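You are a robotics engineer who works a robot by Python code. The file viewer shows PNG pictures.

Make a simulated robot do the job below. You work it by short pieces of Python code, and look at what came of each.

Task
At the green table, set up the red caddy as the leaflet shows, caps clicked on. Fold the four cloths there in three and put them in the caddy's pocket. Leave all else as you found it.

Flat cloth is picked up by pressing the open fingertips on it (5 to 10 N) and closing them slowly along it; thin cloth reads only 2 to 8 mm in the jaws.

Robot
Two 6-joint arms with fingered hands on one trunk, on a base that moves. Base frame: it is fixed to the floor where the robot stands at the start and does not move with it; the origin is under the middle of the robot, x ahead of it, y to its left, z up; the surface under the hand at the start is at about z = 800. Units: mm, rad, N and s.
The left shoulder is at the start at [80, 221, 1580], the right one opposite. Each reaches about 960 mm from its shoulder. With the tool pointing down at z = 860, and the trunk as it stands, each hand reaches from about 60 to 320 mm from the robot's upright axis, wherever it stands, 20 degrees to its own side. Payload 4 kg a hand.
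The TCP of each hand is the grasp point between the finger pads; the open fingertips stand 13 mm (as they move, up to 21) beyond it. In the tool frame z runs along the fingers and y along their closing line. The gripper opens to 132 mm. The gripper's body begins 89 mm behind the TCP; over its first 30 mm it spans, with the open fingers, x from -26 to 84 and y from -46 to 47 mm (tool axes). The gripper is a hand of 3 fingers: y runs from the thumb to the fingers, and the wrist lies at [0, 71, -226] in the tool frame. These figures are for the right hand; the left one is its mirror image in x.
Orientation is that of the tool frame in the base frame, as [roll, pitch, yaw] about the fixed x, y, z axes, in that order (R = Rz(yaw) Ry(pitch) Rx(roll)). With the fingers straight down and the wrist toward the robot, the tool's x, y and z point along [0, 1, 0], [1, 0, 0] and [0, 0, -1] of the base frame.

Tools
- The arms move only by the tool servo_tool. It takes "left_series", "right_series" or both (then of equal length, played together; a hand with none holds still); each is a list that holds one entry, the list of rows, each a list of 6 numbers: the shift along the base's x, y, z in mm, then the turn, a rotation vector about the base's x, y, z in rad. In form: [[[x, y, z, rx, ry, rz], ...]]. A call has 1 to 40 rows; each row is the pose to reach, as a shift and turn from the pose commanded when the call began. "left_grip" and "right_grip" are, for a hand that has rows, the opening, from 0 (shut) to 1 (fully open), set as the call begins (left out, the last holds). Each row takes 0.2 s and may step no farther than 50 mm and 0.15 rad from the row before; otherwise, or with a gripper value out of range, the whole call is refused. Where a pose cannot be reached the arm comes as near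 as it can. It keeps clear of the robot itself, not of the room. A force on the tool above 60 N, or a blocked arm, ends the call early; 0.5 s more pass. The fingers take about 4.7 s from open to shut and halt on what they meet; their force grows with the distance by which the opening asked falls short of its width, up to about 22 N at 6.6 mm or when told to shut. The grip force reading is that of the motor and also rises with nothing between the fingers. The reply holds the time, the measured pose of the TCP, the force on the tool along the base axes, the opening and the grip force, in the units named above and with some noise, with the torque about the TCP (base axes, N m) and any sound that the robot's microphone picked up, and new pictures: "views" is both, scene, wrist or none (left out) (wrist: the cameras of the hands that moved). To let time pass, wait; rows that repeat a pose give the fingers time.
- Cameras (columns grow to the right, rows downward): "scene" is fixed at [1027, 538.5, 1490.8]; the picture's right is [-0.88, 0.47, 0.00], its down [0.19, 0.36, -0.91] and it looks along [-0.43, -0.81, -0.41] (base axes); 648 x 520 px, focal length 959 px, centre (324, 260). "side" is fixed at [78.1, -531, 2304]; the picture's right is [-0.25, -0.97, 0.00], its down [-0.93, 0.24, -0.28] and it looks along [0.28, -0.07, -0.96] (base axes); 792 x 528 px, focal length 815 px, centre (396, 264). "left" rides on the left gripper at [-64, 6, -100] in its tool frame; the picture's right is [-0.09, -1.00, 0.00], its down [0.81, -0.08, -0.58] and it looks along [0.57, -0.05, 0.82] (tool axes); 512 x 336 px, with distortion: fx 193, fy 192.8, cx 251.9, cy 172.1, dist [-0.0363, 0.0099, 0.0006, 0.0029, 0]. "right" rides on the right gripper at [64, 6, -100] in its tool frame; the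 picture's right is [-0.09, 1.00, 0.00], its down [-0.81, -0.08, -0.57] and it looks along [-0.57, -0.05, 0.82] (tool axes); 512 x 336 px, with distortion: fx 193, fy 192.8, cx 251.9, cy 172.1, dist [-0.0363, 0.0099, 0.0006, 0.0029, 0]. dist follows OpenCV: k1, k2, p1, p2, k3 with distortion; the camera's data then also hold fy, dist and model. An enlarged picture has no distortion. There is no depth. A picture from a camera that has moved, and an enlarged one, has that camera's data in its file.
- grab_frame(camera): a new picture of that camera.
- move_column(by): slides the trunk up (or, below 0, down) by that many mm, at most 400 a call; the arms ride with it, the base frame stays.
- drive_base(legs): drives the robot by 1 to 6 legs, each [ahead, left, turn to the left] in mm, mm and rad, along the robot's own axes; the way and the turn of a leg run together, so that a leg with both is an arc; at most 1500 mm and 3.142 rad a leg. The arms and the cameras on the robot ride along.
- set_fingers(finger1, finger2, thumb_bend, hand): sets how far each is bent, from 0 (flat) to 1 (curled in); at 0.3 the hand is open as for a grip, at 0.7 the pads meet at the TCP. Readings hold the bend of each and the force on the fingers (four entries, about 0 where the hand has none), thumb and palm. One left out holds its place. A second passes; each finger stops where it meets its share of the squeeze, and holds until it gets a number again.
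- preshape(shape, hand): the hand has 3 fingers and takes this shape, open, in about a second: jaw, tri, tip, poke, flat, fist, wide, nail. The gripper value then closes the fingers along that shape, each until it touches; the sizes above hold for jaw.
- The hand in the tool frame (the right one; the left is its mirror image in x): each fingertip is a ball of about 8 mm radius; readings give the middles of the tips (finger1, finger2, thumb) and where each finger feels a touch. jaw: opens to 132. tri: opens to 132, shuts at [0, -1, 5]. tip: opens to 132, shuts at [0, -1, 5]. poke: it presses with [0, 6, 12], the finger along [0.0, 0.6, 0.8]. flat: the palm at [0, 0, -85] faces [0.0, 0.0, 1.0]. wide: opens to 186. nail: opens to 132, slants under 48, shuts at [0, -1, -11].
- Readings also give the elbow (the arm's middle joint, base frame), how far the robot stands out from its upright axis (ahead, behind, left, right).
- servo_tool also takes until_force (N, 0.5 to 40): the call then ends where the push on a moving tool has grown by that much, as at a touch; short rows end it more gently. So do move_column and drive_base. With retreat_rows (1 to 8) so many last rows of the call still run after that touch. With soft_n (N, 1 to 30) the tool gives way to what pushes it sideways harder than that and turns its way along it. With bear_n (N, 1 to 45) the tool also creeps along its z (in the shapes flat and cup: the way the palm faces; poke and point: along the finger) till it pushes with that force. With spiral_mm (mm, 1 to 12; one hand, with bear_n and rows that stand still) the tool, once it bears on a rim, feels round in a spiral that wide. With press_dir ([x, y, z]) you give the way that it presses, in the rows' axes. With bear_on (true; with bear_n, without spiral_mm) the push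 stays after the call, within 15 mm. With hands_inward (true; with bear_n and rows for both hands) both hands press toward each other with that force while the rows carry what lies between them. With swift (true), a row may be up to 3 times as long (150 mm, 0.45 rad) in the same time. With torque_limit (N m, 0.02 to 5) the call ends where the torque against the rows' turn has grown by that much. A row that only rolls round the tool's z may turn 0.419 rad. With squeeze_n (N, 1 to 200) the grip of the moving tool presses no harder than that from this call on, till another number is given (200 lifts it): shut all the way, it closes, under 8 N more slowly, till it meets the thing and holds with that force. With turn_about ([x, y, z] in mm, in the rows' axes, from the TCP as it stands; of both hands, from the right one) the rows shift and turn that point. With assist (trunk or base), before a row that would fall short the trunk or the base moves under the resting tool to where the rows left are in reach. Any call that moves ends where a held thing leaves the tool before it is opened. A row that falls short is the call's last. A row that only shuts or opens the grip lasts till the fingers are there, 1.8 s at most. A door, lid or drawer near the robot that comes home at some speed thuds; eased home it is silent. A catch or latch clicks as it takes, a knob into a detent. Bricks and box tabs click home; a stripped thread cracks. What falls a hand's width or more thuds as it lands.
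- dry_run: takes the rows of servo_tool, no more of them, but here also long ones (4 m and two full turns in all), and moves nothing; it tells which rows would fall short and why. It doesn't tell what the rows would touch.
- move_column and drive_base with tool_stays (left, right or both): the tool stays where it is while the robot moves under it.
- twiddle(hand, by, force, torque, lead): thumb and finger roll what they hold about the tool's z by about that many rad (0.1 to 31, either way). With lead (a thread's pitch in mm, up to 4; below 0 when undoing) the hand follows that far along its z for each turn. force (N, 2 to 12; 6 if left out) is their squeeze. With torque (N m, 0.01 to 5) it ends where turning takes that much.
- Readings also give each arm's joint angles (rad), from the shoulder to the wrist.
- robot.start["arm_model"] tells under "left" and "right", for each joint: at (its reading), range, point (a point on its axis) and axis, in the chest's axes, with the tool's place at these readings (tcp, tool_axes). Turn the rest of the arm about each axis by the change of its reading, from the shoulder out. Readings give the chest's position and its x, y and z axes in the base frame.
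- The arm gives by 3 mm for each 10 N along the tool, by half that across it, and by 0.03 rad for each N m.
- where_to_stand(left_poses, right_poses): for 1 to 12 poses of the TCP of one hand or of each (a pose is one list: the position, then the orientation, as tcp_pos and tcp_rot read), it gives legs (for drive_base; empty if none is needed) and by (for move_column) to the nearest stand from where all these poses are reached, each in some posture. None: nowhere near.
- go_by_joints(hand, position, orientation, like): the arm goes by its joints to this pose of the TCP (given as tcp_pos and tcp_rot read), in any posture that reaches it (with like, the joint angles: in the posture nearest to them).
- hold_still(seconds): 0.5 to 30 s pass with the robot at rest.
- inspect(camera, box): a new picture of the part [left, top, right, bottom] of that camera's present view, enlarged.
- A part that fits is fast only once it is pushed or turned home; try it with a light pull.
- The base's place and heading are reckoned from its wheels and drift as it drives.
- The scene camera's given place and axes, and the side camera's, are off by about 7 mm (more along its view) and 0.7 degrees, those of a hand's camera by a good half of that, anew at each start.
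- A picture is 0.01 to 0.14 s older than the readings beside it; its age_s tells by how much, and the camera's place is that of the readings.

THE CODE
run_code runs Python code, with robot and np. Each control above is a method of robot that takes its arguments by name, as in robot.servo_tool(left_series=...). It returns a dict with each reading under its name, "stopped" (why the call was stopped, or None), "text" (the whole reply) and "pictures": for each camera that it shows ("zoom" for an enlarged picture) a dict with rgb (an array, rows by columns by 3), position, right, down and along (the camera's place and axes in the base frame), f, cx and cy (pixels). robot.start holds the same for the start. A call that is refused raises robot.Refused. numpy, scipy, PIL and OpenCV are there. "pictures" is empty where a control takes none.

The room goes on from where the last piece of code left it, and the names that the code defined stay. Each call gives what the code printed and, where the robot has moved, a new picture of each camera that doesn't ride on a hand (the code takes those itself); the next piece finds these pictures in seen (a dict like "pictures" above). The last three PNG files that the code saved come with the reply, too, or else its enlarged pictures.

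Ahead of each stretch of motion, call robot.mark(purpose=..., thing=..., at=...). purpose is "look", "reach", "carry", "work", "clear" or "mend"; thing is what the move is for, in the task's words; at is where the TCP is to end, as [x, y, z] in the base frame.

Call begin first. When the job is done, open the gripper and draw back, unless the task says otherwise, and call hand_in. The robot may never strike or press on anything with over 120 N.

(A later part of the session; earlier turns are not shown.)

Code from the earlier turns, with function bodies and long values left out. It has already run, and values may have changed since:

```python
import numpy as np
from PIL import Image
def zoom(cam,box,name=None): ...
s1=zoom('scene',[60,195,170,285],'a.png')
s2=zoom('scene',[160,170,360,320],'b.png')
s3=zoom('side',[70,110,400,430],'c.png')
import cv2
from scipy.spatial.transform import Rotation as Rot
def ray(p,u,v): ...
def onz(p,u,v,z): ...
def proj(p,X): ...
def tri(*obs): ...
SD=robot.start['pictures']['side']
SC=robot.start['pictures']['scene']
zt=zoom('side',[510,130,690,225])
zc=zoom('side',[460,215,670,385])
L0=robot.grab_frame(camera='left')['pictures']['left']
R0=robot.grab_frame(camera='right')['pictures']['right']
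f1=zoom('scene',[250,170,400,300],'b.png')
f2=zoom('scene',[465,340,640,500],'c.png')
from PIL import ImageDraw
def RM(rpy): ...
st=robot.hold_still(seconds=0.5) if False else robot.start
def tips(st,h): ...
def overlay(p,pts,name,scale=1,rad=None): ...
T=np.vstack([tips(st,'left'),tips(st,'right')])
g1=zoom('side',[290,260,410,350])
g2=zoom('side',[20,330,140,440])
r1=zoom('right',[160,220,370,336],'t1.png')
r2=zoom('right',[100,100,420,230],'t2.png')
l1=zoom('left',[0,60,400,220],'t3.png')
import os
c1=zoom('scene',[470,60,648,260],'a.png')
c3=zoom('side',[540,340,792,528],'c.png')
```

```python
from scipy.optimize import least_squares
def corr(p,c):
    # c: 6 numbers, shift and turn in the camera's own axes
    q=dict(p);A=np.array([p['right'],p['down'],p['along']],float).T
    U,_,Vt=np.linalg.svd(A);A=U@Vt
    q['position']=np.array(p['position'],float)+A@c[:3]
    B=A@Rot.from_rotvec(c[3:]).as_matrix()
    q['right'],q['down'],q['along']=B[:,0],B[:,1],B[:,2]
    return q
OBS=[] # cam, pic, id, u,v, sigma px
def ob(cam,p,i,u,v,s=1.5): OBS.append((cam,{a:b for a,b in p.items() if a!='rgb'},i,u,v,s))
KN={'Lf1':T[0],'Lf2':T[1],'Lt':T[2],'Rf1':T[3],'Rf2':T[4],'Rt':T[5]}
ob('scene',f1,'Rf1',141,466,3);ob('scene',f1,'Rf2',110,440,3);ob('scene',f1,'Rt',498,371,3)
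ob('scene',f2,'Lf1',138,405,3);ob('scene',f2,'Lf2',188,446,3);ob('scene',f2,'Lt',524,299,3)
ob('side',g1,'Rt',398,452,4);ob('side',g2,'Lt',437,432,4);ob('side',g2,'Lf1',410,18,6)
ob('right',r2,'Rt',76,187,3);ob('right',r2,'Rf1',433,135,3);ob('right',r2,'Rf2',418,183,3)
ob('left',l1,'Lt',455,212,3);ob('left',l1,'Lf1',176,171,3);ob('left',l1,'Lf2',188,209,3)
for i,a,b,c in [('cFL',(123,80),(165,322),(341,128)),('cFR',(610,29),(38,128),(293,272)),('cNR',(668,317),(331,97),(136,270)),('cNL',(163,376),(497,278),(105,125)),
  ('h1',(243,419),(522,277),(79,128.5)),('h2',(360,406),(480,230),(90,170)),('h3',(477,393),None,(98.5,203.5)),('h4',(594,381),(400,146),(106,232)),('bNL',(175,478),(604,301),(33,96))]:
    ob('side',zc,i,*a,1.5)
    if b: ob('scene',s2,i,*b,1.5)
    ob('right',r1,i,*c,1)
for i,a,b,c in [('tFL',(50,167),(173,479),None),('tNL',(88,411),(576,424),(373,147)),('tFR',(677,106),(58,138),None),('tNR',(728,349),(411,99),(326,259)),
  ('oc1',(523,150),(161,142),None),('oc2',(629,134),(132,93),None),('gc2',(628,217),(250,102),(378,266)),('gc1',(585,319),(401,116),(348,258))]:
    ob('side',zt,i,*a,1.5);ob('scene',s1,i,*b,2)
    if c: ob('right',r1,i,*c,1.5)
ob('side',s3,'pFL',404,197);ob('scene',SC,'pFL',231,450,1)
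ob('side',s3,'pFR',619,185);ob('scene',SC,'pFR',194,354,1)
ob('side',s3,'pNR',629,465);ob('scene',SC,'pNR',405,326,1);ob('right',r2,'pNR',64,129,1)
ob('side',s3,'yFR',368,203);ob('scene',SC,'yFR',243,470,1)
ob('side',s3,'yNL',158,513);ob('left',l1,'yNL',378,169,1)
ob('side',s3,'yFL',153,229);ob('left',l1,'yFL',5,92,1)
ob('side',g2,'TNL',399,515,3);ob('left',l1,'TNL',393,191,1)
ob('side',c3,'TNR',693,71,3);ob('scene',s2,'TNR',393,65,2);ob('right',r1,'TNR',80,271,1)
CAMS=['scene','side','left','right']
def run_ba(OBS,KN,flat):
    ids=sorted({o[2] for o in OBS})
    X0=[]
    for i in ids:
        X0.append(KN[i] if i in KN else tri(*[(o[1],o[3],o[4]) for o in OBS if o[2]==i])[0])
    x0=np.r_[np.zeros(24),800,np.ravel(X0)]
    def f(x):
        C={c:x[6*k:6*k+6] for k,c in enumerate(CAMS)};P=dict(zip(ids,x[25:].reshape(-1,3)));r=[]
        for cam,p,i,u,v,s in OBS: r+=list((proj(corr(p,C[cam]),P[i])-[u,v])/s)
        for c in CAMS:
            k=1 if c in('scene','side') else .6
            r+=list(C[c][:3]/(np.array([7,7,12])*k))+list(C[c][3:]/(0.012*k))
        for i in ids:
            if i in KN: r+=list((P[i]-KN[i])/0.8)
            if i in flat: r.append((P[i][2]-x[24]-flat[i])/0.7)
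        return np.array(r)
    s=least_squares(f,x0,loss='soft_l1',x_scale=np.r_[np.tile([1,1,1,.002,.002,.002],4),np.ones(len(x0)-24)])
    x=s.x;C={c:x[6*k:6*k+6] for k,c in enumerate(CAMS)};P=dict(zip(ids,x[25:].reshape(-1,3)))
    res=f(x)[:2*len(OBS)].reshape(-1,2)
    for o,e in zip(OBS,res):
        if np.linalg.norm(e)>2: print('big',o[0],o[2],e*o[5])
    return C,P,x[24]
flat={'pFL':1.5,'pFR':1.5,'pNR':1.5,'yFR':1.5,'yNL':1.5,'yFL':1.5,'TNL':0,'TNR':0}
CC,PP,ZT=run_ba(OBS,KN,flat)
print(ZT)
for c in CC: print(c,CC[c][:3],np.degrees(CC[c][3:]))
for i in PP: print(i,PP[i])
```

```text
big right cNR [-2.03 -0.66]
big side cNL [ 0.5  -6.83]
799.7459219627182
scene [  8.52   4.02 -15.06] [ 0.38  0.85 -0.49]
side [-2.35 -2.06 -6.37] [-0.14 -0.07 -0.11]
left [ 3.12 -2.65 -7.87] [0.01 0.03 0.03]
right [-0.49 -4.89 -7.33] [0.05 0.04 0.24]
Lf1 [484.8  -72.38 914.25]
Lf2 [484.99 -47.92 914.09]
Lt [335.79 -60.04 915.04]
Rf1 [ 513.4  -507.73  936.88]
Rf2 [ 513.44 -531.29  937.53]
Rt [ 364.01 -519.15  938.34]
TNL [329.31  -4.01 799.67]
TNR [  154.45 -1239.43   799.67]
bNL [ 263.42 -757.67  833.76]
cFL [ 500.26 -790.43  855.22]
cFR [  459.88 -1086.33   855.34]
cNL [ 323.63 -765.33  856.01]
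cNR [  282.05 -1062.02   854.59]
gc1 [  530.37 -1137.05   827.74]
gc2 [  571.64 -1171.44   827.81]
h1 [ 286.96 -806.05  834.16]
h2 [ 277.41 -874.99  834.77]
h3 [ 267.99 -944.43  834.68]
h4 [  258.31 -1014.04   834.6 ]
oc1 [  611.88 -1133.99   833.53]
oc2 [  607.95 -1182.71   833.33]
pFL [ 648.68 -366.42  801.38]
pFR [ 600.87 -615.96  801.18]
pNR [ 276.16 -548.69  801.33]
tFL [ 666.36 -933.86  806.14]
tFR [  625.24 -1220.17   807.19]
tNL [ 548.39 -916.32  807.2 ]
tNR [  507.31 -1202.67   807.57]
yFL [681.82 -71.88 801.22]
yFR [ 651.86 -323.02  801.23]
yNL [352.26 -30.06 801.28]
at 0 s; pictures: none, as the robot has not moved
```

```python
def cs(p): return corr(p,CC['side'])
def cn(p): return corr(p,CC['scene'])
rods={}
for n,(a,b,c,d) in dict(y1=((115,182),(218,386),(138,332),(464,359)),y2=((214,172),(197,330),(238,322),(438,304)),o1=((308,134),(131,282),(344,342),(457,247)),o2=((406,124),(113,230),(444,332),(432,196))).items():
    A=tri((cs(zt),*a),(cn(s1),*b));B=tri((cs(zt),*c),(cn(s1),*d))
    print(n,A,B,np.linalg.norm(A[0]-B[0]),np.degrees(np.arctan2(*(A[0]-B[0])[[1,0]])))
    rods[n]=(A[0],B[0])
print('cab',onz(corr(R0,CC['right']),114,117,0))
AM=robot.start['arm_model']
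def fk(h,q,full=False):
    m=AM[h];R=np.eye(3);t=np.zeros(3);pts=[];axs=[]
    for k in range(7):
        a=np.array(m['axis'][k],float);p=np.array(m['point'][k],float)
        pts.append(R@p+t);axs.append(R@a)
        if k==2: continue
        a=a/np.linalg.norm(a);Rk=Rot.from_rotvec(a*(q[k]-m['at'][k])).as_matrix()
        t=t+R@(p-Rk@p);R=R@Rk
    P=R@np.array(m['tcp'])+t;RR=R@np.array(m['tool_axes']).T
    return (P,RR,np.array(pts),np.array(axs)) if full else (P,RR)
IDX=[0,1,3,4,5,6]
def ik(h,P,R,q0,it=40):
    q=np.array(q0,float);rg=np.array(AM[h]['range'])
    for _ in range(it):
        p,r,pts,axs=fk(h,q,True)
        e=np.r_[(P-p)/300,Rot.from_matrix(R@r.T).as_rotvec()]
        if np.linalg.norm(e)<1e-4: break
        J=np.array([np.r_[np.cross(axs[k],p-pts[k])/300,axs[k]] for k in IDX]).T
        dq=J.T@np.linalg.solve(J@J.T+1e-4*np.eye(6),e)
        n=np.abs(dq).max()
        if n>.4:dq*=.4/n
        q[IDX]+=dq;q=np.clip(q,rg[:,0],rg[:,1])
    return q,np.linalg.norm(e)
def Rz(a): return Rot.from_rotvec([0,0,a]).as_matrix()
def tochest(stand,P,R):
    x,y,hd,z=stand;Q=Rz(hd)
    return Q.T@(np.array(P)-[x,y,z])-[3.8,-2.3,0],Q.T@R
def margin(h,q):
    rg=np.array(AM[h]['range'])[IDX];q=np.array(q)[IDX]
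    return min((q-rg[:,0]).min(),(rg[:,1]-q).min())
print(fk('right',AM['right']['at']))
print(fk('right',np.zeros(7),True))
```

```text
y1 (array([ 645.3, -955.4,  823.5]), [0.0, 0.0]) (array([ 573.6, -944.3,  822.9]), [0.5, 0.5]) 72.55659859723298 -8.800197876380539
y2 (array([ 639.1, -999.9,  823.4]), [0.1, 0.1]) (array([ 567.2, -988.7,  822.9]), [0.6, 0.6]) 72.76881200074655 -8.853917232288744
o1 (array([  646.6, -1046.6,   823.2]), [0.1, 0.1]) (array([  546.9, -1031.6,   822.5]), [0.5, 0.5]) 100.82450099058269 -8.556055555123674
o2 (array([  640.3, -1090.9,   823.5]), [0.2, 0.2]) (array([  540.6, -1076. ,   822.8]), [0.4, 0.4]) 100.80967215500696 -8.49985112947126
cab [-356.54 -724.29    0.  ]
(array([ 435. , -516.7, -634.4]), array([[ 0.,  1.,  0.],
       [ 1., -0., -0.],
       [-0.,  0., -1.]]))
(array([ 169.3 , -219.88, -934.41]), array([[ 0.  ,  0.76,  0.64],
       [ 1.  ,  0.  , -0.  ],
       [-0.  ,  0.64, -0.76]]), array([[  76.  , -218.3 ,  104.3 ],
       [  76.23, -218.52,    0.6 ],
       [  76.57, -218.65, -111.93],
       [ 115.12, -219.1 , -374.28],
       [  77.44, -219.16, -483.81],
       [  77.92, -219.56, -716.35],
       [  78.06, -219.65, -786.36]]), array([[ 0., -0., -1.],
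       [-0., -1.,  0.],
       [ 0.,  0.,  0.],
       [-0., -1.,  0.],
       [ 0., -0., -1.],
       [-0., -1.,  0.],
       [ 0., -0., -1.]]))
at 0 s; pictures: none, as the robot has not moved
```

```python
ANG=np.radians(-8.1)
U=np.array([np.cos(ANG),np.sin(ANG),0]);V=np.array([-np.sin(ANG),np.cos(ANG),0]);Z=np.array([0,0,1.])
def Rdown(yaw):  # tool z down, tool x along yaw
    x=np.array([np.cos(yaw),np.sin(yaw),0]);z=-Z;return np.array([x,np.cross(z,x),z]).T
def Rins(psi,al=0):
    d=np.array([np.cos(psi),np.sin(psi),0]);z=d*np.cos(al)-Z*np.sin(al);x=d*np.sin(al)+Z*np.cos(al)
    return np.array([x,np.cross(z,x),z]).T
def rpy(R): return Rot.from_matrix(R).as_euler('xyz')
def pose(P,R): return [float(a) for a in list(P)+list(rpy(R))]
def wrap(a): return (a+np.pi)%(2*np.pi)-np.pi
def allik(h,P,R):
    # analytic seeds, polished numerically (chest frame)
    s=-1 if h=='right' else 1
    sh=np.array([76.1,-218.5 if h=='right' else 223.2,0.3])
    W=P+R@np.array([0,71,-226.]);d=W-sh;out=[]
    D=np.linalg.norm(d);l1,l2=376.9,344.1
    if D>l1+l2-1 or D<150: return out
    for flip in (0,1):
        yaw=np.arctan2(d[1],d[0]);r=np.hypot(d[0],d[1])
        if flip: yaw=wrap(yaw+np.pi);r=-r
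        if abs(yaw)>1.87: continue
        g=np.arctan2(r,-d[2]);a=np.arccos((l1*l1+D*D-l2*l2)/(2*l1*D));b=np.pi-np.arccos((l1*l1+l2*l2-D*D)/(2*l1*l2))
        q=np.zeros(7);q[0]=yaw*s;q[1]=g-a-0.103;q[3]=b+0.103+0.108
        _,_,pts,axs=fk(h,q,True)
        a7=R@np.array([0,-.64,.768]);f=axs[4];n=axs[5]
        s7=np.sign(axs[6]@f);a7=a7*np.sign(fk(h,q)[1][:,2]@axs[6])*s7
        ang=np.arccos(np.clip(f@a7,-1,1));nn=np.cross(f,a7);nn/=np.linalg.norm(nn)+1e-9
        for sg in (1,-1):
            q2=q.copy();q2[5]=sg*ang;m=nn*sg;q2[4]=np.arctan2(np.cross(n,m)@f,n@m)
            _,r2,_,ax2=fk(h,q2,True);q2[6]=Rot.from_matrix(R@r2.T).as_rotvec()@ax2[6]
            if margin(h,q2)<-0.15: continue
            q3,e=ik(h,P,R,q2,8)
            if e<3e-3: out.append(q3)
    return out
print(allik('right',*fk('right',AM['right']['at'])),allik('left',*fk('left',AM['left']['at'])))
H=[PP['h1'],PP['h2'],PP['h3'],PP['h4']]
def show(stand,name,P,R,h='right'):
    for q in allik(h,*tochest(stand,P,R)):
        _,_,pts,_=fk(h,q,True);print('  ',name,q,'m',round(margin(h,q),2),'elbow',pts[3].round())
for stand in [(-20,-520,ANG,1330),(-20,-520,ANG,1480)]:
    print(stand)
    show(stand,'o2',[605,-1086,826],Rdown(ANG));show(stand,'y1',[615,-951,826],Rdown(ANG))
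    for psi in (-30,-8,15,35):
        for k in (0,3): show(stand,f'h{k+1} {psi}',H[k]+[0,0,45],Rins(np.radians(psi)))
print(robot.where_to_stand(right_poses=[pose([605,-1086,826],Rdown(ANG)),pose(H[0]+[0,0,45],Rins(.3)),pose(H[3]+[0,0,45],Rins(0)),pose([608,-1183,820],Rdown(2.4))])['text'])
```

```text
[array([0.61, 0.42, 0.  , 1.02, 2.73, 2.  , 2.47]), array([ 0.61,  0.42,  0.  ,  1.02, -0.42, -2.  , -0.67])] [array([-0.61,  0.33,  0.  ,  1.09, -2.73,  1.98, -2.48]), array([-0.61,  0.33,  0.  ,  1.09,  0.41, -1.98,  0.66])]
(-20, -520, np.float64(-0.1413716694115407), 1330)
   y1 [ 0.3   0.8   0.    0.74 -2.47  1.74 -1.82] m 0.27 elbow [ 360. -306. -232.]
   y1 [ 0.3   0.8   0.    0.74  0.67 -1.74  1.32] m 0.27 elbow [ 360. -306. -232.]
   h1 -30 [-0.   -0.88  0.    2.   -0.64  0.54  2.14] m 0.27 elbow [-187. -220. -269.]
   h1 -30 [ 0.   -0.88  0.    2.    2.49 -0.54 -0.99] m 0.27 elbow [-187. -219. -269.]
   h4 -30 [ 1.44 -0.42  0.    1.83 -1.6   1.75  2.97] m 0.03 elbow [  61. -101. -357.]
   h4 -30 [ 1.44 -0.42  0.    1.83  1.54 -1.75 -0.17] m 0.26 elbow [  61. -101. -357.]
   h1 -8 [ 1.17 -0.71  0.    1.96 -1.67  1.86  2.81] m 0.15 elbow [  -7.  -20. -309.]
   h1 -8 [ 1.17 -0.71  0.    1.96  1.47 -1.86 -0.33] m 0.15 elbow [  -6.  -20. -309.]
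(-20, -520, np.float64(-0.1413716694115407), 1480)
   h1 -30 [-0.01 -0.61  0.    1.38 -0.41  0.84  1.85] m 0.54 elbow [-106. -221. -329.]
   h1 -30 [-0.01 -0.61  0.    1.38  2.72 -0.85 -1.28] m 0.14 elbow [-106. -220. -329.]
   h4 -30 [ 1.44 -0.23  0.    1.18 -1.68  1.72  2.52] m 0.29 elbow [  71. -173. -373.]
   h4 -30 [ 1.44 -0.23  0.    1.18  1.46 -1.72 -0.62] m 0.29 elbow [  71. -173. -373.]
   h4 -30 [-1.7  -0.9   0.    1.18  1.4   1.52  1.29] m 0.16 elbow [ 113. -487. -261.]
   h4 -30 [-1.7  -0.9   0.    1.18 -1.75 -1.52 -1.85] m 0.16 elbow [ 113. -487. -261.]
   h1 -8 [ 1.18 -0.48  0.    1.34 -1.77  1.8   2.41] m 0.21 elbow [  24.  -91. -350.]
   h1 -8 [ 1.18 -0.48  0.    1.34  1.37 -1.8  -0.73] m 0.21 elbow [  24.  -91. -350.]
   h4 -8 [-1.7  -0.92  0.    0.95  1.    1.55  1.55] m 0.17 elbow [ 112. -491. -257.]
   h4 -8 [-1.7  -0.92  0.    0.95 -2.14 -1.55 -1.59] m 0.17 elbow [ 112. -491. -257.]
   h4 15 [-1.79 -0.77  0.    0.41  0.72  1.85  1.81] m 0.08 elbow [ 127. -447. -295.]
   h4 15 [-1.79 -0.77  0.    0.41 -2.42 -1.85 -1.33] m 0.08 elbow [ 127. -447. -295.]
code11:46: UserWarning: Gimbal lock detected. Setting third angle to zero since it is not possible to uniquely determine all angles.
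  print(robot.where_to_stand(right_poses=[pose([605,-1086,826],Rdown(ANG)),pose(H[0]+[0,0,45],Rins(.3)),pose(H[3]+[0,0,45],Rins(0)),pose([608,-1183,820],Rdown(2.4))])['text'])
legs: [[0.0, -825.0, 0.0], [0.0, 0.0, 0.262]]
by: -200.0
at 0 s; pictures: scene, side
```

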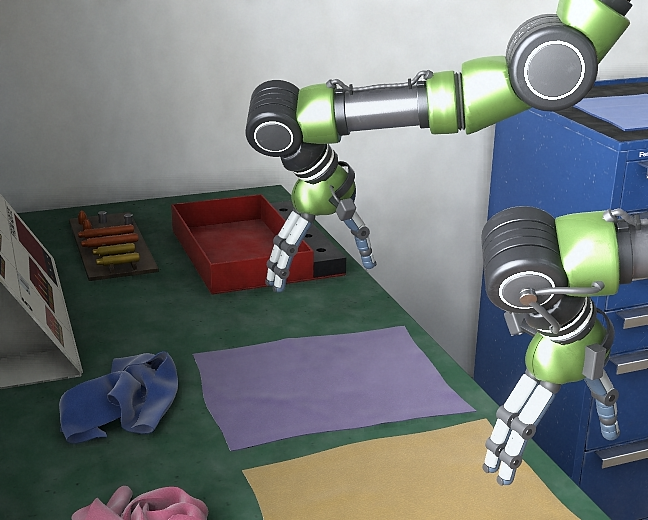

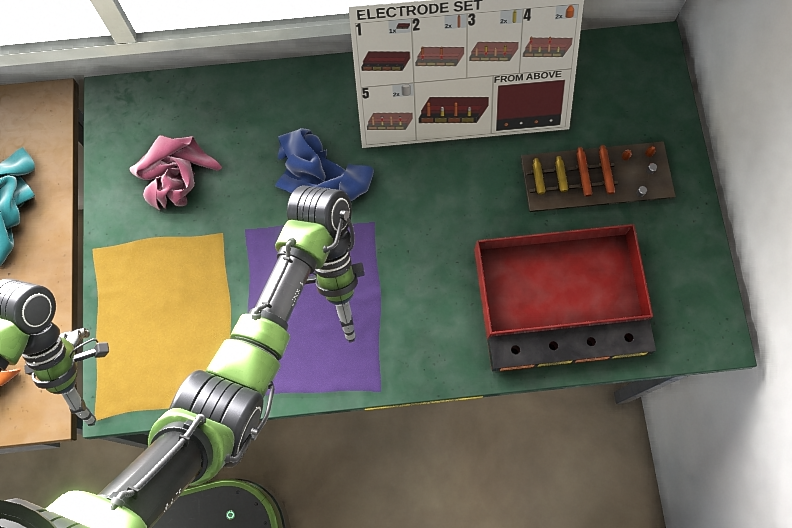

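```python
import warnings;warnings.filterwarnings('ignore')
O=np.array([329.3,-4.0,0])
def W(a,b,z=0): return O+a*U+b*V+z*Z
def AB(P): P=np.array(P,float);return np.array([(P-O)@U,(P-O)@V,P[2]])
for k in ['h1','h2','h3','h4','oc1','oc2','gc1','gc2','cFL','cNR','pFL','pFR','pNR','yFL','yFR','yNL']: print(k,AB(PP[k]))
for k in rods: print(k,AB(rods[k][0]),AB(rods[k][1]))
def best(stand,P,R,h='right',branch=-1):
    b=None
    for q in allik(h,*tochest(stand,P,R)):
        if q[5]*branch<0: continue
        _,_,pts,_=fk(h,q,True)
        if b is None or margin(h,q)>b[0]: b=(round(margin(h,q),2),q,pts[3].round())
    return b
for a,b,hd in [(-250,-540,0),(-250,-560,-10),(-230,-560,0),(-230,-540,-15),(-270,-560,10)]:
    p=W(a,b);print('stand',a,b,hd,p)
    for z in (1200,1260,1320):
        stand=(p[0],p[1],ANG+np.radians(hd),z)
        print(z,'o2',best(stand,W(415,-1031,828),Rdown(ANG)),'\n     y1',best(stand,W(412,-897,828),Rdown(ANG)))
    stand=(p[0],p[1],ANG+np.radians(hd),1500)
    for k in range(4):
        print('  h',k+1,[best(stand,H[k]+[0,0,45],Rins(ANG+np.radians(-22)),branch=br) for br in (-1,1)])
```

```text
h1 [  71.09 -800.01  834.16]
h2 [  71.35 -869.61  834.77]
h3 [  71.81 -939.69  834.68]
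h4 [   72.03 -1009.97   834.6 ]
oc1 [  438.98 -1078.9    833.53]
oc2 [  441.95 -1127.68   833.33]
gc1 [  358.72 -1093.41   827.74]
gc2 [  404.42 -1121.65   827.81]
cFL [ 280.06 -754.5   855.22]
cNR [  102.3  -1054.12   854.59]
pFL [ 367.25 -313.81  801.38]
pFR [ 355.08 -567.59  801.18]
pNR [  24.13 -546.74  801.33]
yFL [358.57 -17.54 801.22]
yFR [ 364.29 -270.39  801.23]
yNL [ 26.4  -22.56 801.28]
y1 [ 446.9  -897.38  823.5 ] [ 374.35 -896.5   822.9 ]
y2 [ 447.03 -942.31  823.4 ] [ 374.27 -941.36  822.9 ]
o1 [ 461.04 -987.49  823.2 ] [ 360.22 -986.69  822.5 ]
o2 [  461.04 -1032.24   823.5 ] [  360.24 -1031.53   822.8 ]
stand -250 -540 0 [   5.71 -503.39    0.  ]
1200 o2 None 
     y1 None
1260 o2 (np.float64(0.1), array([ 0.53,  0.99,  0.  ,  0.59,  0.63, -1.91,  1.16]), array([ 365., -387., -173.])) 
     y1 (np.float64(0.03), array([ 0.34,  0.72,  0.  ,  1.1 ,  0.72, -1.98,  1.47]), array([ 337., -311., -255.]))
1320 o2 None 
     y1 (np.float64(0.15), array([ 0.34,  0.71,  0.  ,  0.95,  0.68, -1.86,  1.36]), array([ 334., -310., -259.]))
  h 1 [(np.float64(0.36), array([ 1.38, -0.57,  0.  ,  1.27,  1.48, -1.65, -0.87]), array([  44.,  -51., -335.])), (np.float64(0.36), array([ 1.37, -0.57,  0.  ,  1.27, -1.66,  1.64,  2.27]), array([  43.,  -51., -335.]))]
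  h 2 [(np.float64(0.25), array([-1.62, -0.73,  0.  ,  1.24, -1.81, -1.44, -2.06]), array([  87., -441., -303.])), (np.float64(0.25), array([ 1.52, -0.45,  0.  ,  1.24, -1.76,  1.76,  2.35]), array([  71.,  -91., -354.]))]
  h 3 [(np.float64(0.27), array([-1.6 , -0.8 ,  0.  ,  1.16, -1.84, -1.47, -1.91]), array([  84., -462., -287.])), (np.float64(0.27), array([-1.6 , -0.8 ,  0.  ,  1.16,  1.3 ,  1.47,  1.23]), array([  84., -462., -287.]))]
  h 4 [(np.float64(0.28), array([-1.59, -0.84,  0.  ,  1.02, -1.86, -1.52, -1.74]), array([  82., -473., -277.])), (np.float64(0.28), array([-1.59, -0.84,  0.  ,  1.02,  1.28,  1.52,  1.4 ]), array([  82., -473., -277.]))]
stand -250 -560 -10 [   2.89 -523.19    0.  ]
1200 o2 (np.float64(0.1), array([ 0.29,  1.11,  0.  ,  0.52,  0.66, -1.91,  1.25]), array([ 415., -319., -130.])) 
     y1 (np.float64(0.02), array([ 0.1 ,  0.86,  0.  ,  1.02,  0.74, -1.98,  1.57]), array([ 384., -250., -215.]))
1260 o2 None 
     y1 (np.float64(0.13), array([ 0.1 ,  0.83,  0.  ,  0.9 ,  0.71, -1.87,  1.46]), array([ 377., -249., -224.]))
1320 o2 None 
     y1 (np.float64(0.28), array([ 0.1 ,  0.84,  0.  ,  0.71,  0.68, -1.73,  1.34]), array([ 380., -250., -221.]))
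  h 1 [None, (np.float64(0.62), array([-0.43, -0.53,  0.  ,  1.27, -0.08,  0.83,  1.62]), array([ -65., -285., -342.]))]
  h 2 [(np.float64(0.67), array([ 0.75, -0.48,  0.  ,  1.25,  1.81, -1.34, -0.82]), array([ -25., -124., -350.])), (np.float64(0.67), array([ 0.75, -0.48,  0.  ,  1.25, -1.33,  1.34,  2.32]), array([ -25., -124., -350.]))]
  h 3 [(np.float64(0.45), array([ 1.06, -0.35,  0.  ,  1.19,  1.58, -1.56, -0.73]), array([  31., -137., -365.])), (np.float64(0.45), array([ 1.06, -0.35,  0.  ,  1.19, -1.56,  1.56,  2.41]), array([  31., -137., -365.]))]
  h 4 [(np.float64(0.36), array([ 1.18, -0.2 ,  0.  ,  1.08,  1.51, -1.64, -0.69]), array([  63., -185., -375.])), (np.float64(0.37), array([ 1.18, -0.2 ,  0.  ,  1.08, -1.63,  1.64,  2.45]), array([  63., -185., -375.]))]
stand -230 -560 0 [  22.69 -526.01    0.  ]
1200 o2 None 
     y1 None
1260 o2 None 
     y1 None
1320 o2 (np.float64(0.15), array([ 0.52,  0.86,  0.  ,  0.67,  0.62, -1.86,  1.13]), array([ 345., -371., -214.])) 
     y1 (np.float64(0.11), array([ 0.32,  0.62,  0.  ,  1.11,  0.7 , -1.9 ,  1.43]), array([ 312., -297., -283.]))
  h 1 [(np.float64(0.15), array([ 0.04, -0.63,  0.  ,  1.27,  2.71, -0.97, -1.32]), array([-114., -212., -325.])), (np.float64(0.52), array([ 0.04, -0.63,  0.  ,  1.28, -0.44,  0.97,  1.83]), array([-114., -211., -325.]))]
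  h 2 [(np.float64(0.44), array([-1.34, -0.71,  0.  ,  1.26, -2.04, -1.3 , -2.05]), array([  29., -429., -308.])), (np.float64(0.44), array([-1.35, -0.71,  0.  ,  1.26,  1.1 ,  1.3 ,  1.09]), array([  29., -429., -308.]))]
  h 3 [(np.float64(0.36), array([-1.46, -0.79,  0.  ,  1.19, -1.96, -1.41, -1.94]), array([  51., -456., -291.])), (np.float64(0.36), array([-1.46, -0.79,  0.  ,  1.19,  1.18,  1.41,  1.2 ]), array([  51., -456., -291.]))]
  h 4 [(np.float64(0.32), array([-1.5 , -0.83,  0.  ,  1.07, -1.95, -1.48, -1.79]), array([  59., -471., -279.])), (np.float64(0.32), array([-1.5 , -0.83,  0.  ,  1.07,  1.19,  1.48,  1.35]), array([  59., -471., -279.]))]
stand -230 -540 -15 [  25.51 -506.21    0.  ]
1200 o2 None 
     y1 (np.float64(0.02), array([ 0.04,  0.88,  0.  ,  0.99,  0.74, -1.99,  1.54]), array([ 389., -231., -209.]))
1260 o2 None 
     y1 (np.float64(0.13), array([ 0.04,  0.85,  0.  ,  0.86,  0.7 , -1.87,  1.43]), array([ 383., -231., -217.]))
1320 o2 None 
     y1 (np.float64(0.28), array([ 0.04,  0.87,  0.  ,  0.65,  0.67, -1.72,  1.31]), array([ 388., -231., -211.]))
  h 1 [(np.float64(0.29), array([-0.13, -0.53,  0.  ,  1.27,  2.57, -0.92, -1.2 ]), array([ -79., -239., -342.])), (np.float64(0.62), array([-0.13, -0.53,  0.  ,  1.27, -0.57,  0.92,  1.94]), array([ -79., -240., -342.]))]
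  h 2 [(np.float64(0.59), array([ 0.78, -0.45,  0.  ,  1.24,  1.72, -1.42, -0.79]), array([ -15., -128., -354.])), (np.float64(0.59), array([ 0.78, -0.45,  0.  ,  1.24, -1.42,  1.42,  2.35]), array([ -15., -128., -354.]))]
  h 3 [(np.float64(0.42), array([ 1.01, -0.32,  0.  ,  1.17,  1.56, -1.58, -0.71]), array([  34., -151., -368.])), (np.float64(0.43), array([ 1.01, -0.32,  0.  ,  1.17, -1.58,  1.58,  2.43]), array([  34., -151., -368.]))]
  h 4 [(np.float64(0.35), array([ 1.1 , -0.16,  0.  ,  1.04,  1.5 , -1.65, -0.68]), array([  68., -200., -376.])), (np.float64(0.35), array([ 1.1 , -0.16,  0.  ,  1.04, -1.64,  1.65,  2.46]), array([  68., -200., -376.]))]
stand -270 -560 10 [ -16.91 -520.37    0.  ]
1200 o2 None 
     y1 None
1260 o2 (np.float64(0.02), array([ 0.71,  0.89,  0.  ,  0.78,  0.65, -1.99,  1.21]), array([ 316., -425., -203.])) 
     y1 None
1320 o2 (np.float64(0.2), array([ 0.71,  0.94,  0.  ,  0.51,  0.6 , -1.81,  1.07]), array([ 323., -431., -189.])) 
     y1 (np.float64(0.11), array([ 0.52,  0.65,  0.  ,  1.06,  0.69, -1.9 ,  1.39]), array([ 299., -346., -275.]))
  h 1 [(np.float64(0.41), array([-0.73, -0.64,  0.  ,  1.27, -2.45, -1.05, -1.96]), array([ -68., -347., -323.])), (np.float64(0.51), array([-0.73, -0.64,  0.  ,  1.27,  0.69,  1.05,  1.18]), array([ -67., -348., -323.]))]
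  h 2 [(np.float64(0.42), array([-1.25, -0.73,  0.  ,  1.24, -1.98, -1.35, -2.04]), array([   6., -430., -304.])), (np.float64(0.42), array([-1.25, -0.73,  0.  ,  1.25,  1.16,  1.35,  1.11]), array([   6., -430., -304.]))]
  h 3 [(np.float64(0.35), array([-1.32, -0.8 ,  0.  ,  1.17, -1.94, -1.43, -1.91]), array([  16., -454., -287.])), (np.float64(0.35), array([-1.32, -0.8 ,  0.  ,  1.17,  1.2 ,  1.43,  1.23]), array([  16., -454., -287.]))]
  h 4 [(np.float64(0.31), array([-1.34, -0.84,  0.  ,  1.03, -1.93, -1.5 , -1.75]), array([  19., -466., -277.])), (np.float64(0.31), array([-1.34, -0.84,  0.  ,  1.03,  1.21,  1.5 ,  1.4 ]), array([  19., -467., -277.]))]
at 0 s; pictures: none, as the robot has not moved
```

```python
b1=zoom('left',[300,0,512,280],'a.png')
b2=zoom('side',[0,400,300,528],'b.png')
b3=zoom('right',[0,90,140,300],'c.png')
```

```text
at 0 s; pictures: a.png, b.png, c.png
```

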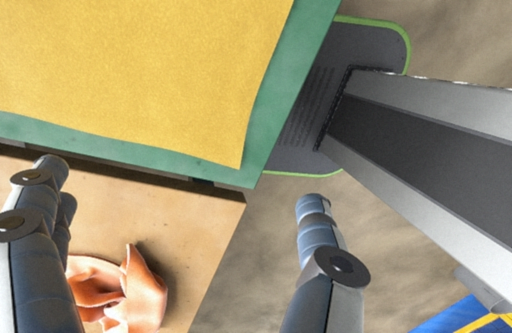

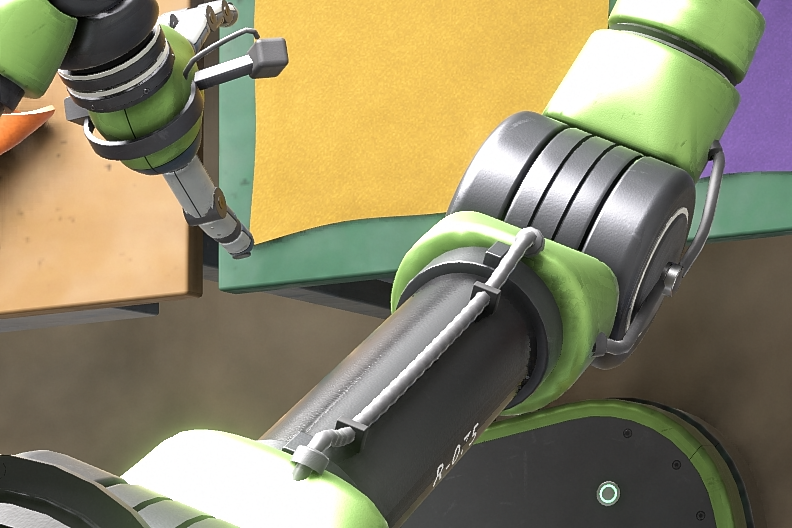

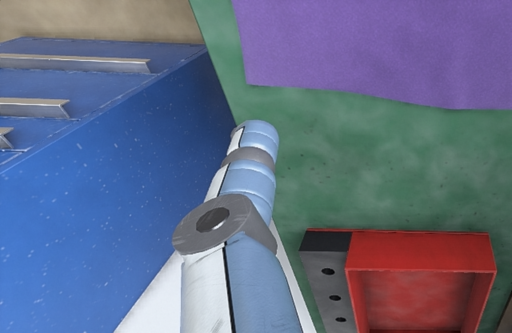

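```python
cl=lambda p:corr(p,CC['left']);cr=lambda p:corr(p,CC['right'])
for z in (100,150,200,250,300):
    print(z,'R side',onz(cl(b1),350,17,z),'L side',onz(cl(b1),300,175,z),'back',onz(cl(b1),411,55,z),'col',onz(cl(b1),349,67,z),onz(cl(b1),316,150,z))
    print('     side cam front',onz(cs(b2),520,410,z),'right',onz(cs(b2),745,520,z),onz(cs(b2),690,425,z))
print('table leg',AB(onz(cs(c3),303,178,0)),AB(onz(cs(c3),295,145,0)),'wall',AB(onz(cs(c3),369,162,0)),AB(onz(cs(c3),437,525,0)))
print('cab bottom',AB(onz(cr(b3),207,46,0)),AB(onz(cr(b3),20,38,0)))
# vertical edge of the cabinet from two views
def hline(p,u,v):
    o,d=ray(p,u,v);return o[:2],d[:2]/np.linalg.norm(d[:2])
def isect(l1,l2):
    t=np.linalg.solve(np.array([l1[1],-l2[1]]).T,l2[0]-l1[0]);return l1[0]+t[0]*l1[1]
e=isect(hline(cr(b3),0,172),hline(cn(c1),573,240));print('edge',e,AB([*e,0]))
o,d=ray(cn(c1),575,213);print('top',o+d*(e[1]-o[1])/d[1])
e=isect(hline(cr(b3),150,88),hline(cn(f2),405,450));print('edge',e,AB([*e,0]))
```

```text
100 R side [ -82.75 -258.22  100.  ] L side [-132.12  300.18  100.  ] back [-341.92 -181.04  100.  ] col [-146.8  -128.14  100.  ] [-156.31  177.13  100.  ]
     side cam front [254.55 -33.75 100.  ] right [  98.37 -229.11  100.  ] [ 199.45 -194.62  100.  ]
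150 R side [ -55.76 -251.37  150.  ] L side [-102.46  276.77  150.  ] back [-300.89 -178.37  150.  ] col [-116.34 -128.34  150.  ] [-125.34  160.39  150.  ]
     side cam front [250.58 -44.94 150.  ] right [  97.93 -235.89  150.  ] [ 196.72 -202.18  150.  ]
200 R side [ -28.78 -244.52  200.  ] L side [-72.79 253.37 200.  ] back [-259.86 -175.71  200.  ] col [ -85.88 -128.55  200.  ] [-94.36 143.65 200.  ]
     side cam front [246.6  -56.14 200.  ] right [  97.48 -242.67  200.  ] [ 193.99 -209.73  200.  ]
250 R side [  -1.79 -237.68  250.  ] L side [-43.13 229.96 250.  ] back [-218.83 -173.04  250.  ] col [ -55.43 -128.75  250.  ] [-63.39 126.91 250.  ]
     side cam front [242.63 -67.33 250.  ] right [  97.04 -249.44  250.  ] [ 191.26 -217.29  250.  ]
300 R side [  25.2  -230.83  300.  ] L side [-13.47 206.56 300.  ] back [-177.8  -170.38  300.  ] col [ -24.97 -128.95  300.  ] [-32.42 110.18 300.  ]
     side cam front [238.66 -78.53 300.  ] right [  96.6  -256.22  300.  ] [ 188.53 -224.85  300.  ]
table leg [   29.44 -1202.42     0.  ] [   62.78 -1200.35     0.  ] wall [   38.28 -1271.17     0.  ] [ -310.45 -1270.84     0.  ]
cab bottom [-579.15 -814.68    0.  ] [-1228.51  -814.32     0.  ]
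edge [-316.6  -726.09] [-537.71 -805.9     0.  ]
top [-314.72 -726.09  974.72]
edge [-334.8  -741.56] [-553.55 -823.78    0.  ]
at 0 s; pictures: none, as the robot has not moved
```

```python
ra=zoom('side',[520,140,652,228],'a.png')
rb=zoom('scene',[70,205,178,292],'b.png')
def rect(p,a0,a1,b0,b1,z,s,name=None,grid=10):
    # top view: rows = -a, cols = -b
    aa=np.arange(a1,a0,-1/s);bb=np.arange(b1,b0,-1/s);B,A=np.meshgrid(bb,aa)
    X=O+A[...,None]*U+B[...,None]*V+z*Z
    uv=proj(p,X.reshape(-1,3)).T.reshape(*A.shape,2).astype(np.float32)
    im=cv2.remap(p['rgb'],uv[...,0]-.5,uv[...,1]-.5,cv2.INTER_CUBIC)
    if name:
        I=Image.fromarray(im);d=ImageDraw.Draw(I)
        for a in range(int(np.ceil(a0/grid))*grid,int(a1),grid):
            y=(a1-a)*s;d.line([0,y,8,y],fill='white');d.text((10,y-5),str(a),fill='white')
            for b in range(int(np.ceil(b0/grid))*grid,int(b1),grid):
                x=(b1-b)*s;d.line([x-1,y,x+1,y],fill='cyan');d.line([x,y-1,x,y+1],fill='cyan')
        for b in range(int(np.ceil(b0/grid))*grid,int(b1),grid):
            x=(b1-b)*s;d.line([x,0,x,8],fill='white');d.text((x-12,10),str(b),fill='white')
        I.save(name)
    return im
rect(cs(ra),340,475,-1150,-870,820,4.5,'c.png');
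```

```text
at 0 s; pictures: a.png, b.png, c.png
```

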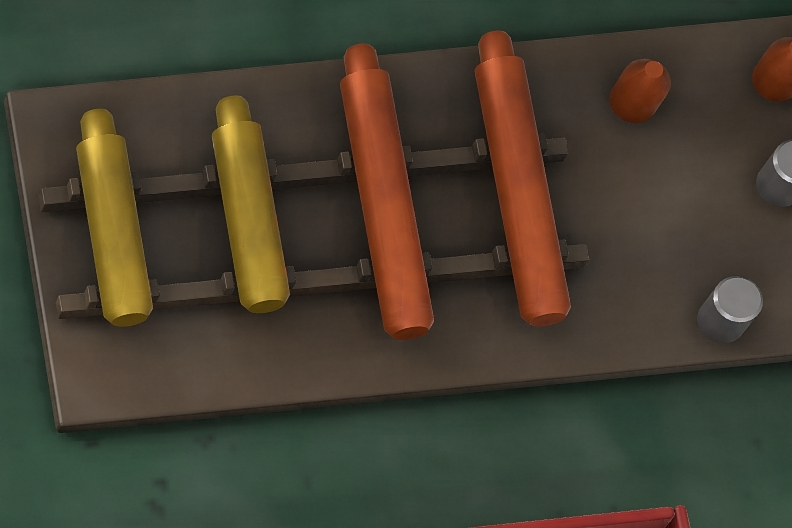

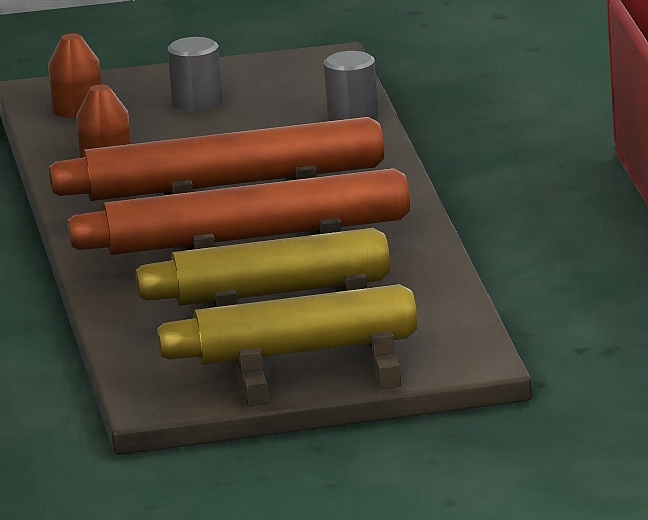

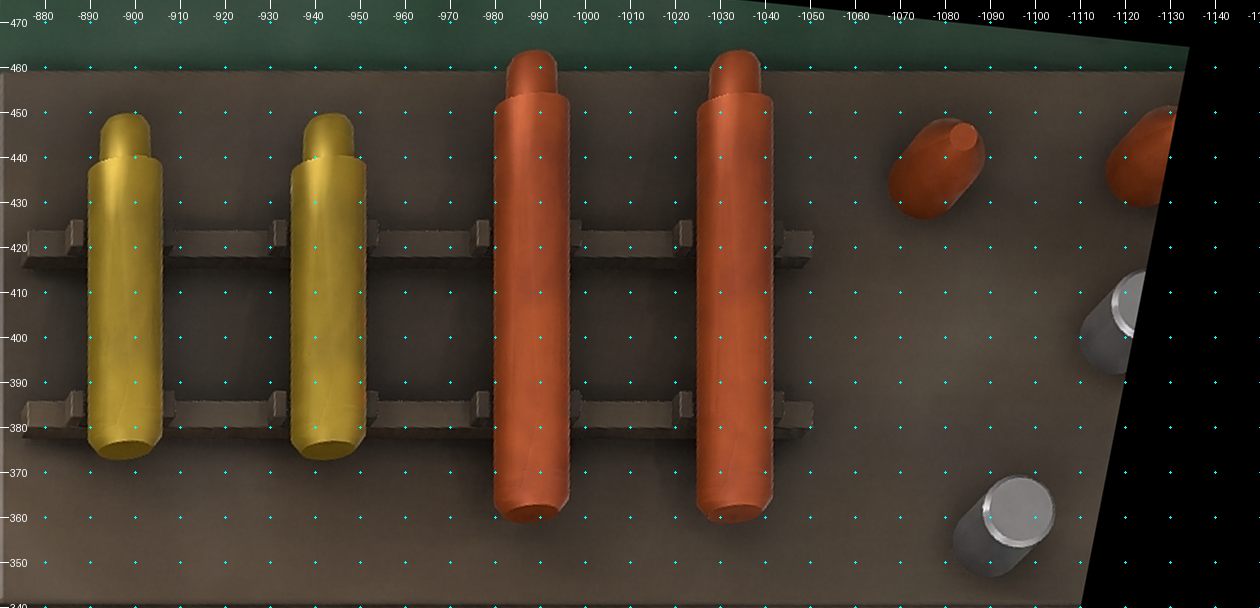

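```python
from scipy.spatial.transform import Slerp
S=dict(robot.start)
def cur(h): return np.array(S[h+'_tcp_pos'],float),RM(S[h+'_tcp_rot'])
def rows_abs(P0,R0,poses): return [[float(a) for a in np.r_[P-P0,Rot.from_matrix(R@R0.T).as_rotvec()]] for P,R in poses]
def interp(P0,R0,P1,R1,n):
    rv=Rot.from_matrix(R1@R0.T).as_rotvec()
    return [(P0+(P1-P0)*t,Rot.from_rotvec(rv*t).as_matrix()@R0) for t in np.linspace(0,1,n+1)[1:]]
def asnow(stand,P,R):
    p,r=tochest(stand,P,R);return p+[3.8,-2.3,1580.2],r
def test(stand,poses,h='right'):
    P0,R0=cur(h);ps=[asnow(stand,np.array(P,float),R) for P,R in poses]
    return robot.dry_run(**{h+'_series':[rows_abs(P0,R0,ps)]})['text']
p=W(-250,-560);hd=ANG-np.radians(8)
for z in (1300,1400,1500):
    stand=(p[0],p[1],hd,z)
    for k in range(4):
        Rr=Rins(ANG-np.radians(22))
        print(z,k,test(stand,[(W(250,-900,z-500),Rdown(ANG)),(W(180,-900,z-450),Rins(ANG-.2,.8)),(H[k]+[0,0,100],Rr),(H[k]+[0,0,30],Rr)]))
```

```text
1300 0 right hand would fall short: row 1, 2, 3, 4 (row 1: joint 5 at its end (1 is at the shoulder); short by 302.0 mm and 1.414 rad; another posture of the arm reaches the last pose; with assist the robot looks for a place from which the rows are in reach)
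right fingertips at the last pose, as now bent (base frame): [[337.0, -265.0, 1158.0], [337.0, -265.0, 1134.0], [372.0, -120.0, 1146.0]]
1300 1 right hand would fall short: row 1, 2, 3, 4 (row 1: joint 5 at its end (1 is at the shoulder); short by 302.0 mm and 1.414 rad; the last pose is in reach with the trunk moved by -750.0 mm; with assist the robot looks for a place from which the rows are in reach)
right fingertips at the last pose, as now bent (base frame): [[347.0, -334.0, 1158.0], [347.0, -334.0, 1134.0], [382.0, -189.0, 1146.0]]
1300 2 right hand would fall short: row 1, 2, 3, 4 (row 1: joint 5 at its end (1 is at the shoulder); short by 302.0 mm and 1.414 rad; another posture of the arm reaches the last pose; with assist the robot looks for a place from which the rows are in reach)
right fingertips at the last pose, as now bent (base frame): [[357.0, -403.0, 1158.0], [357.0, -403.0, 1134.0], [392.0, -258.0, 1146.0]]
1300 3 right hand would fall short: row 1, 2, 3, 4 (row 1: joint 5 at its end (1 is at the shoulder); short by 302.0 mm and 1.414 rad; another posture of the arm reaches the last pose; with assist the robot looks for a place from which the rows are in reach)
right fingertips at the last pose, as now bent (base frame): [[367.0, -473.0, 1158.0], [367.0, -473.0, 1134.0], [402.0, -328.0, 1146.0]]
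1400 0 right hand would fall short: row 1, 2, 3, 4 (row 1: joint 5 at its end (1 is at the shoulder); short by 302.0 mm and 1.414 rad; another posture of the arm reaches the last pose; with assist the robot looks for a place from which the rows are in reach)
right fingertips at the last pose, as now bent (base frame): [[337.0, -265.0, 1058.0], [337.0, -265.0, 1034.0], [372.0, -120.0, 1046.0]]
1400 1 right hand would fall short: row 1, 2, 3, 4 (row 1: joint 5 at its end (1 is at the shoulder); short by 302.0 mm and 1.414 rad; no clear posture reaches the last pose from here; it does with the base 100.0 mm ahead and 0.0 to the left; it does with the tool turned by [0.0, 0.0, 0.262] rad about the base axes; with assist the robot looks for a place from which the rows are in reach)
right fingertips at the last pose, as now bent (base frame): [[347.0, -334.0, 1058.0], [347.0, -334.0, 1034.0], [382.0, -189.0, 1046.0]]
1400 2 right hand would fall short: row 1, 2, 3, 4 (row 1: joint 5 at its end (1 is at the shoulder); short by 302.0 mm and 1.414 rad; another posture of the arm reaches the last pose; with assist the robot looks for a place from which the rows are in reach)
right fingertips at the last pose, as now bent (base frame): [[357.0, -403.0, 1058.0], [357.0, -403.0, 1034.0], [392.0, -258.0, 1046.0]]
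1400 3 right hand would fall short: row 1, 2, 3, 4 (row 1: joint 5 at its end (1 is at the shoulder); short by 302.0 mm and 1.414 rad; another posture of the arm reaches the last pose; with assist the robot looks for a place from which the rows are in reach)
right fingertips at the last pose, as now bent (base frame): [[367.0, -473.0, 1058.0], [367.0, -473.0, 1034.0], [402.0, -328.0, 1046.0]]
1500 0 right hand would fall short: row 1, 2, 3, 4 (row 1: joint 5 at its end (1 is at the shoulder); short by 302.0 mm and 1.414 rad; another posture of the arm reaches the last pose; with assist the robot looks for a place from which the rows are in reach)
right fingertips at the last pose, as now bent (base frame): [[337.0, -265.0, 958.0], [337.0, -265.0, 934.0], [372.0, -120.0, 946.0]]
1500 1 right hand would fall short: row 1, 2, 3, 4 (row 1: joint 5 at its end (1 is at the shoulder); short by 302.0 mm and 1.414 rad; no clear posture reaches the last pose from here; it does with the base 100.0 mm ahead and 0.0 to the left; it does with the tool turned by [0.0, 0.0, 0.262] rad about the base axes; with assist the robot looks for a place from which the rows are in reach)
right fingertips at the last pose, as now bent (base frame): [[347.0, -334.0, 958.0], [347.0, -334.0, 934.0], [382.0, -189.0, 946.0]]
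1500 2 right hand would fall short: row 1, 2, 3, 4 (row 1: joint 5 at its end (1 is at the shoulder); short by 302.0 mm and 1.414 rad; another posture of the arm reaches the last pose; with assist the robot looks for a place from which the rows are in reach)
right fingertips at the last pose, as now bent (base frame): [[357.0, -403.0, 958.0], [357.0, -403.0, 934.0], [392.0, -258.0, 946.0]]
1500 3 right hand would fall short: row 1, 2, 3, 4 (row 1: joint 5 at its end (1 is at the shoulder); short by 302.0 mm and 1.414 rad; another posture of the arm reaches the last pose; with assist the robot looks for a place from which the rows are in reach)
right fingertips at the last pose, as now bent (base frame): [[367.0, -473.0, 958.0], [367.0, -473.0, 934.0], [402.0, -328.0, 946.0]]
at 0 s; pictures: scene, side
```

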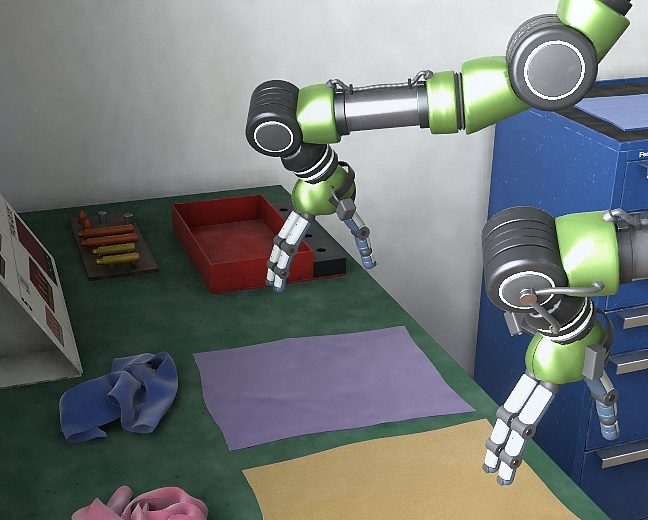

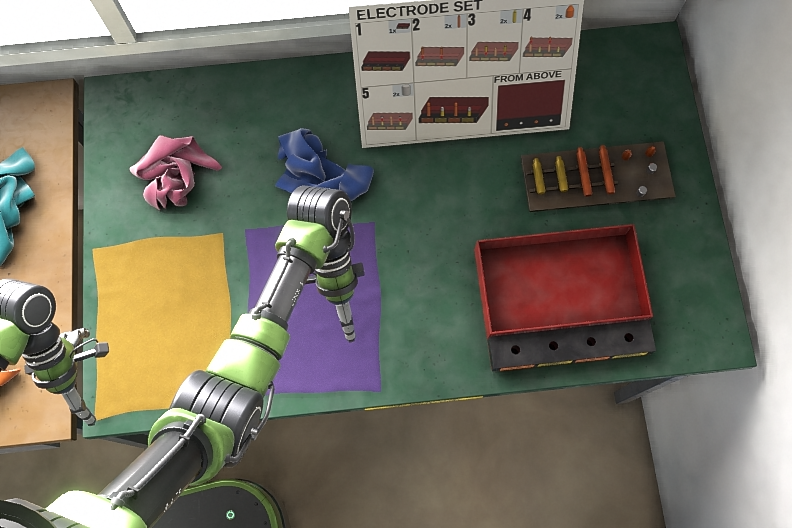

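```python
def jposes(h,qs,n=4):
    out=[]
    for qa,qb in zip(qs[:-1],qs[1:]):
        for t in np.linspace(0,1,n+1)[1:]:
            p,r=fk(h,np.array(qa)*(1-t)+np.array(qb)*t);out.append((p+[3.8,-2.3,1580.2],r))
    return out
q0=np.array(S['right_joint angles'])
import re
for yaw in (0,.3,.6,.9,1.2,1.5):
    qa=np.array([yaw,.2,0,1.2,0.8,-1.3,0]);qb=qa.copy();qb[1]=-1.0;qb[3]=1.9
    ps=jposes('right',[q0,qa],6)+jposes('right',[qa,qb],24)
    t=robot.dry_run(right_series=[rows_abs(*cur('right'),ps)])['text']
    m=re.search(r'row (\d+)',t)
    s=''
    if m and 'short' in t:
        k=int(m.group(1))-6;q=qa+(qb-qa)*k/24;s=(q,fk('right',q,True)[2][[3,5]].round().tolist())
    print(yaw,s,t[:260].split('\n')[0])
```

```text
0  every row is in reach
0.3 (array([ 0.3 , -0.6 ,  0.  ,  1.67,  0.8 , -1.3 ,  0.  ]), [[-95.0, -166.0, -331.0], [174.0, -249.0, -529.0]]) right hand would fall short: row 22, 23, 24, 25, 26, 27, 28, 29, 30 (row 22: the arm would meet the robot's body; short by 25.0 mm and 0.017 rad; no clear posture reaches the last pose from here; it does with the base 71.0 mm ahead and 71.0 to the left; it doe
0.6 (array([ 0.6 , -0.5 ,  0.  ,  1.61,  0.8 , -1.3 ,  0.  ]), [[-44.0, -136.0, -347.0], [195.0, -300.0, -533.0]]) right hand would fall short: row 20, 21, 22, 23, 24, 25, 26, 27, 28, 29, 30 (row 20: the arm would meet the robot's body; short by 26.0 mm and 0.017 rad; no clear posture reaches the last pose from here; it does with the base 71.0 mm ahead and 71.0 to the left
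0.9 (array([ 0.9 , -0.45,  0.  ,  1.58,  0.8 , -1.3 ,  0.  ]), [[-3.0, -118.0, -354.0], [179.0, -348.0, -534.0]]) right hand would fall short: row 19, 20, 21, 22, 23, 24, 25, 26, 27, 28, 29, 30 (row 19: the arm would meet the robot's body; short by 10.0 mm and 0.0 rad; no clear posture reaches the last pose from here; it does with the base 71.0 mm ahead and 71.0 to the le
1.2 (array([ 1.2 , -0.75,  0.  ,  1.75,  0.8 , -1.3 ,  0.  ]), [[-6.0, -7.0, -300.0], [92.0, -257.0, -515.0]]) right hand would fall short: row 25, 26, 27, 28, 29, 30 (row 25: the arm would meet the robot's body; short by 8.0 mm and 0.0 rad; no clear posture reaches the last pose from here; it does with the base 71.0 mm ahead and 71.0 to the left; it does with the tool
1.5  every row is in reach
at 0 s; pictures: scene, side
```

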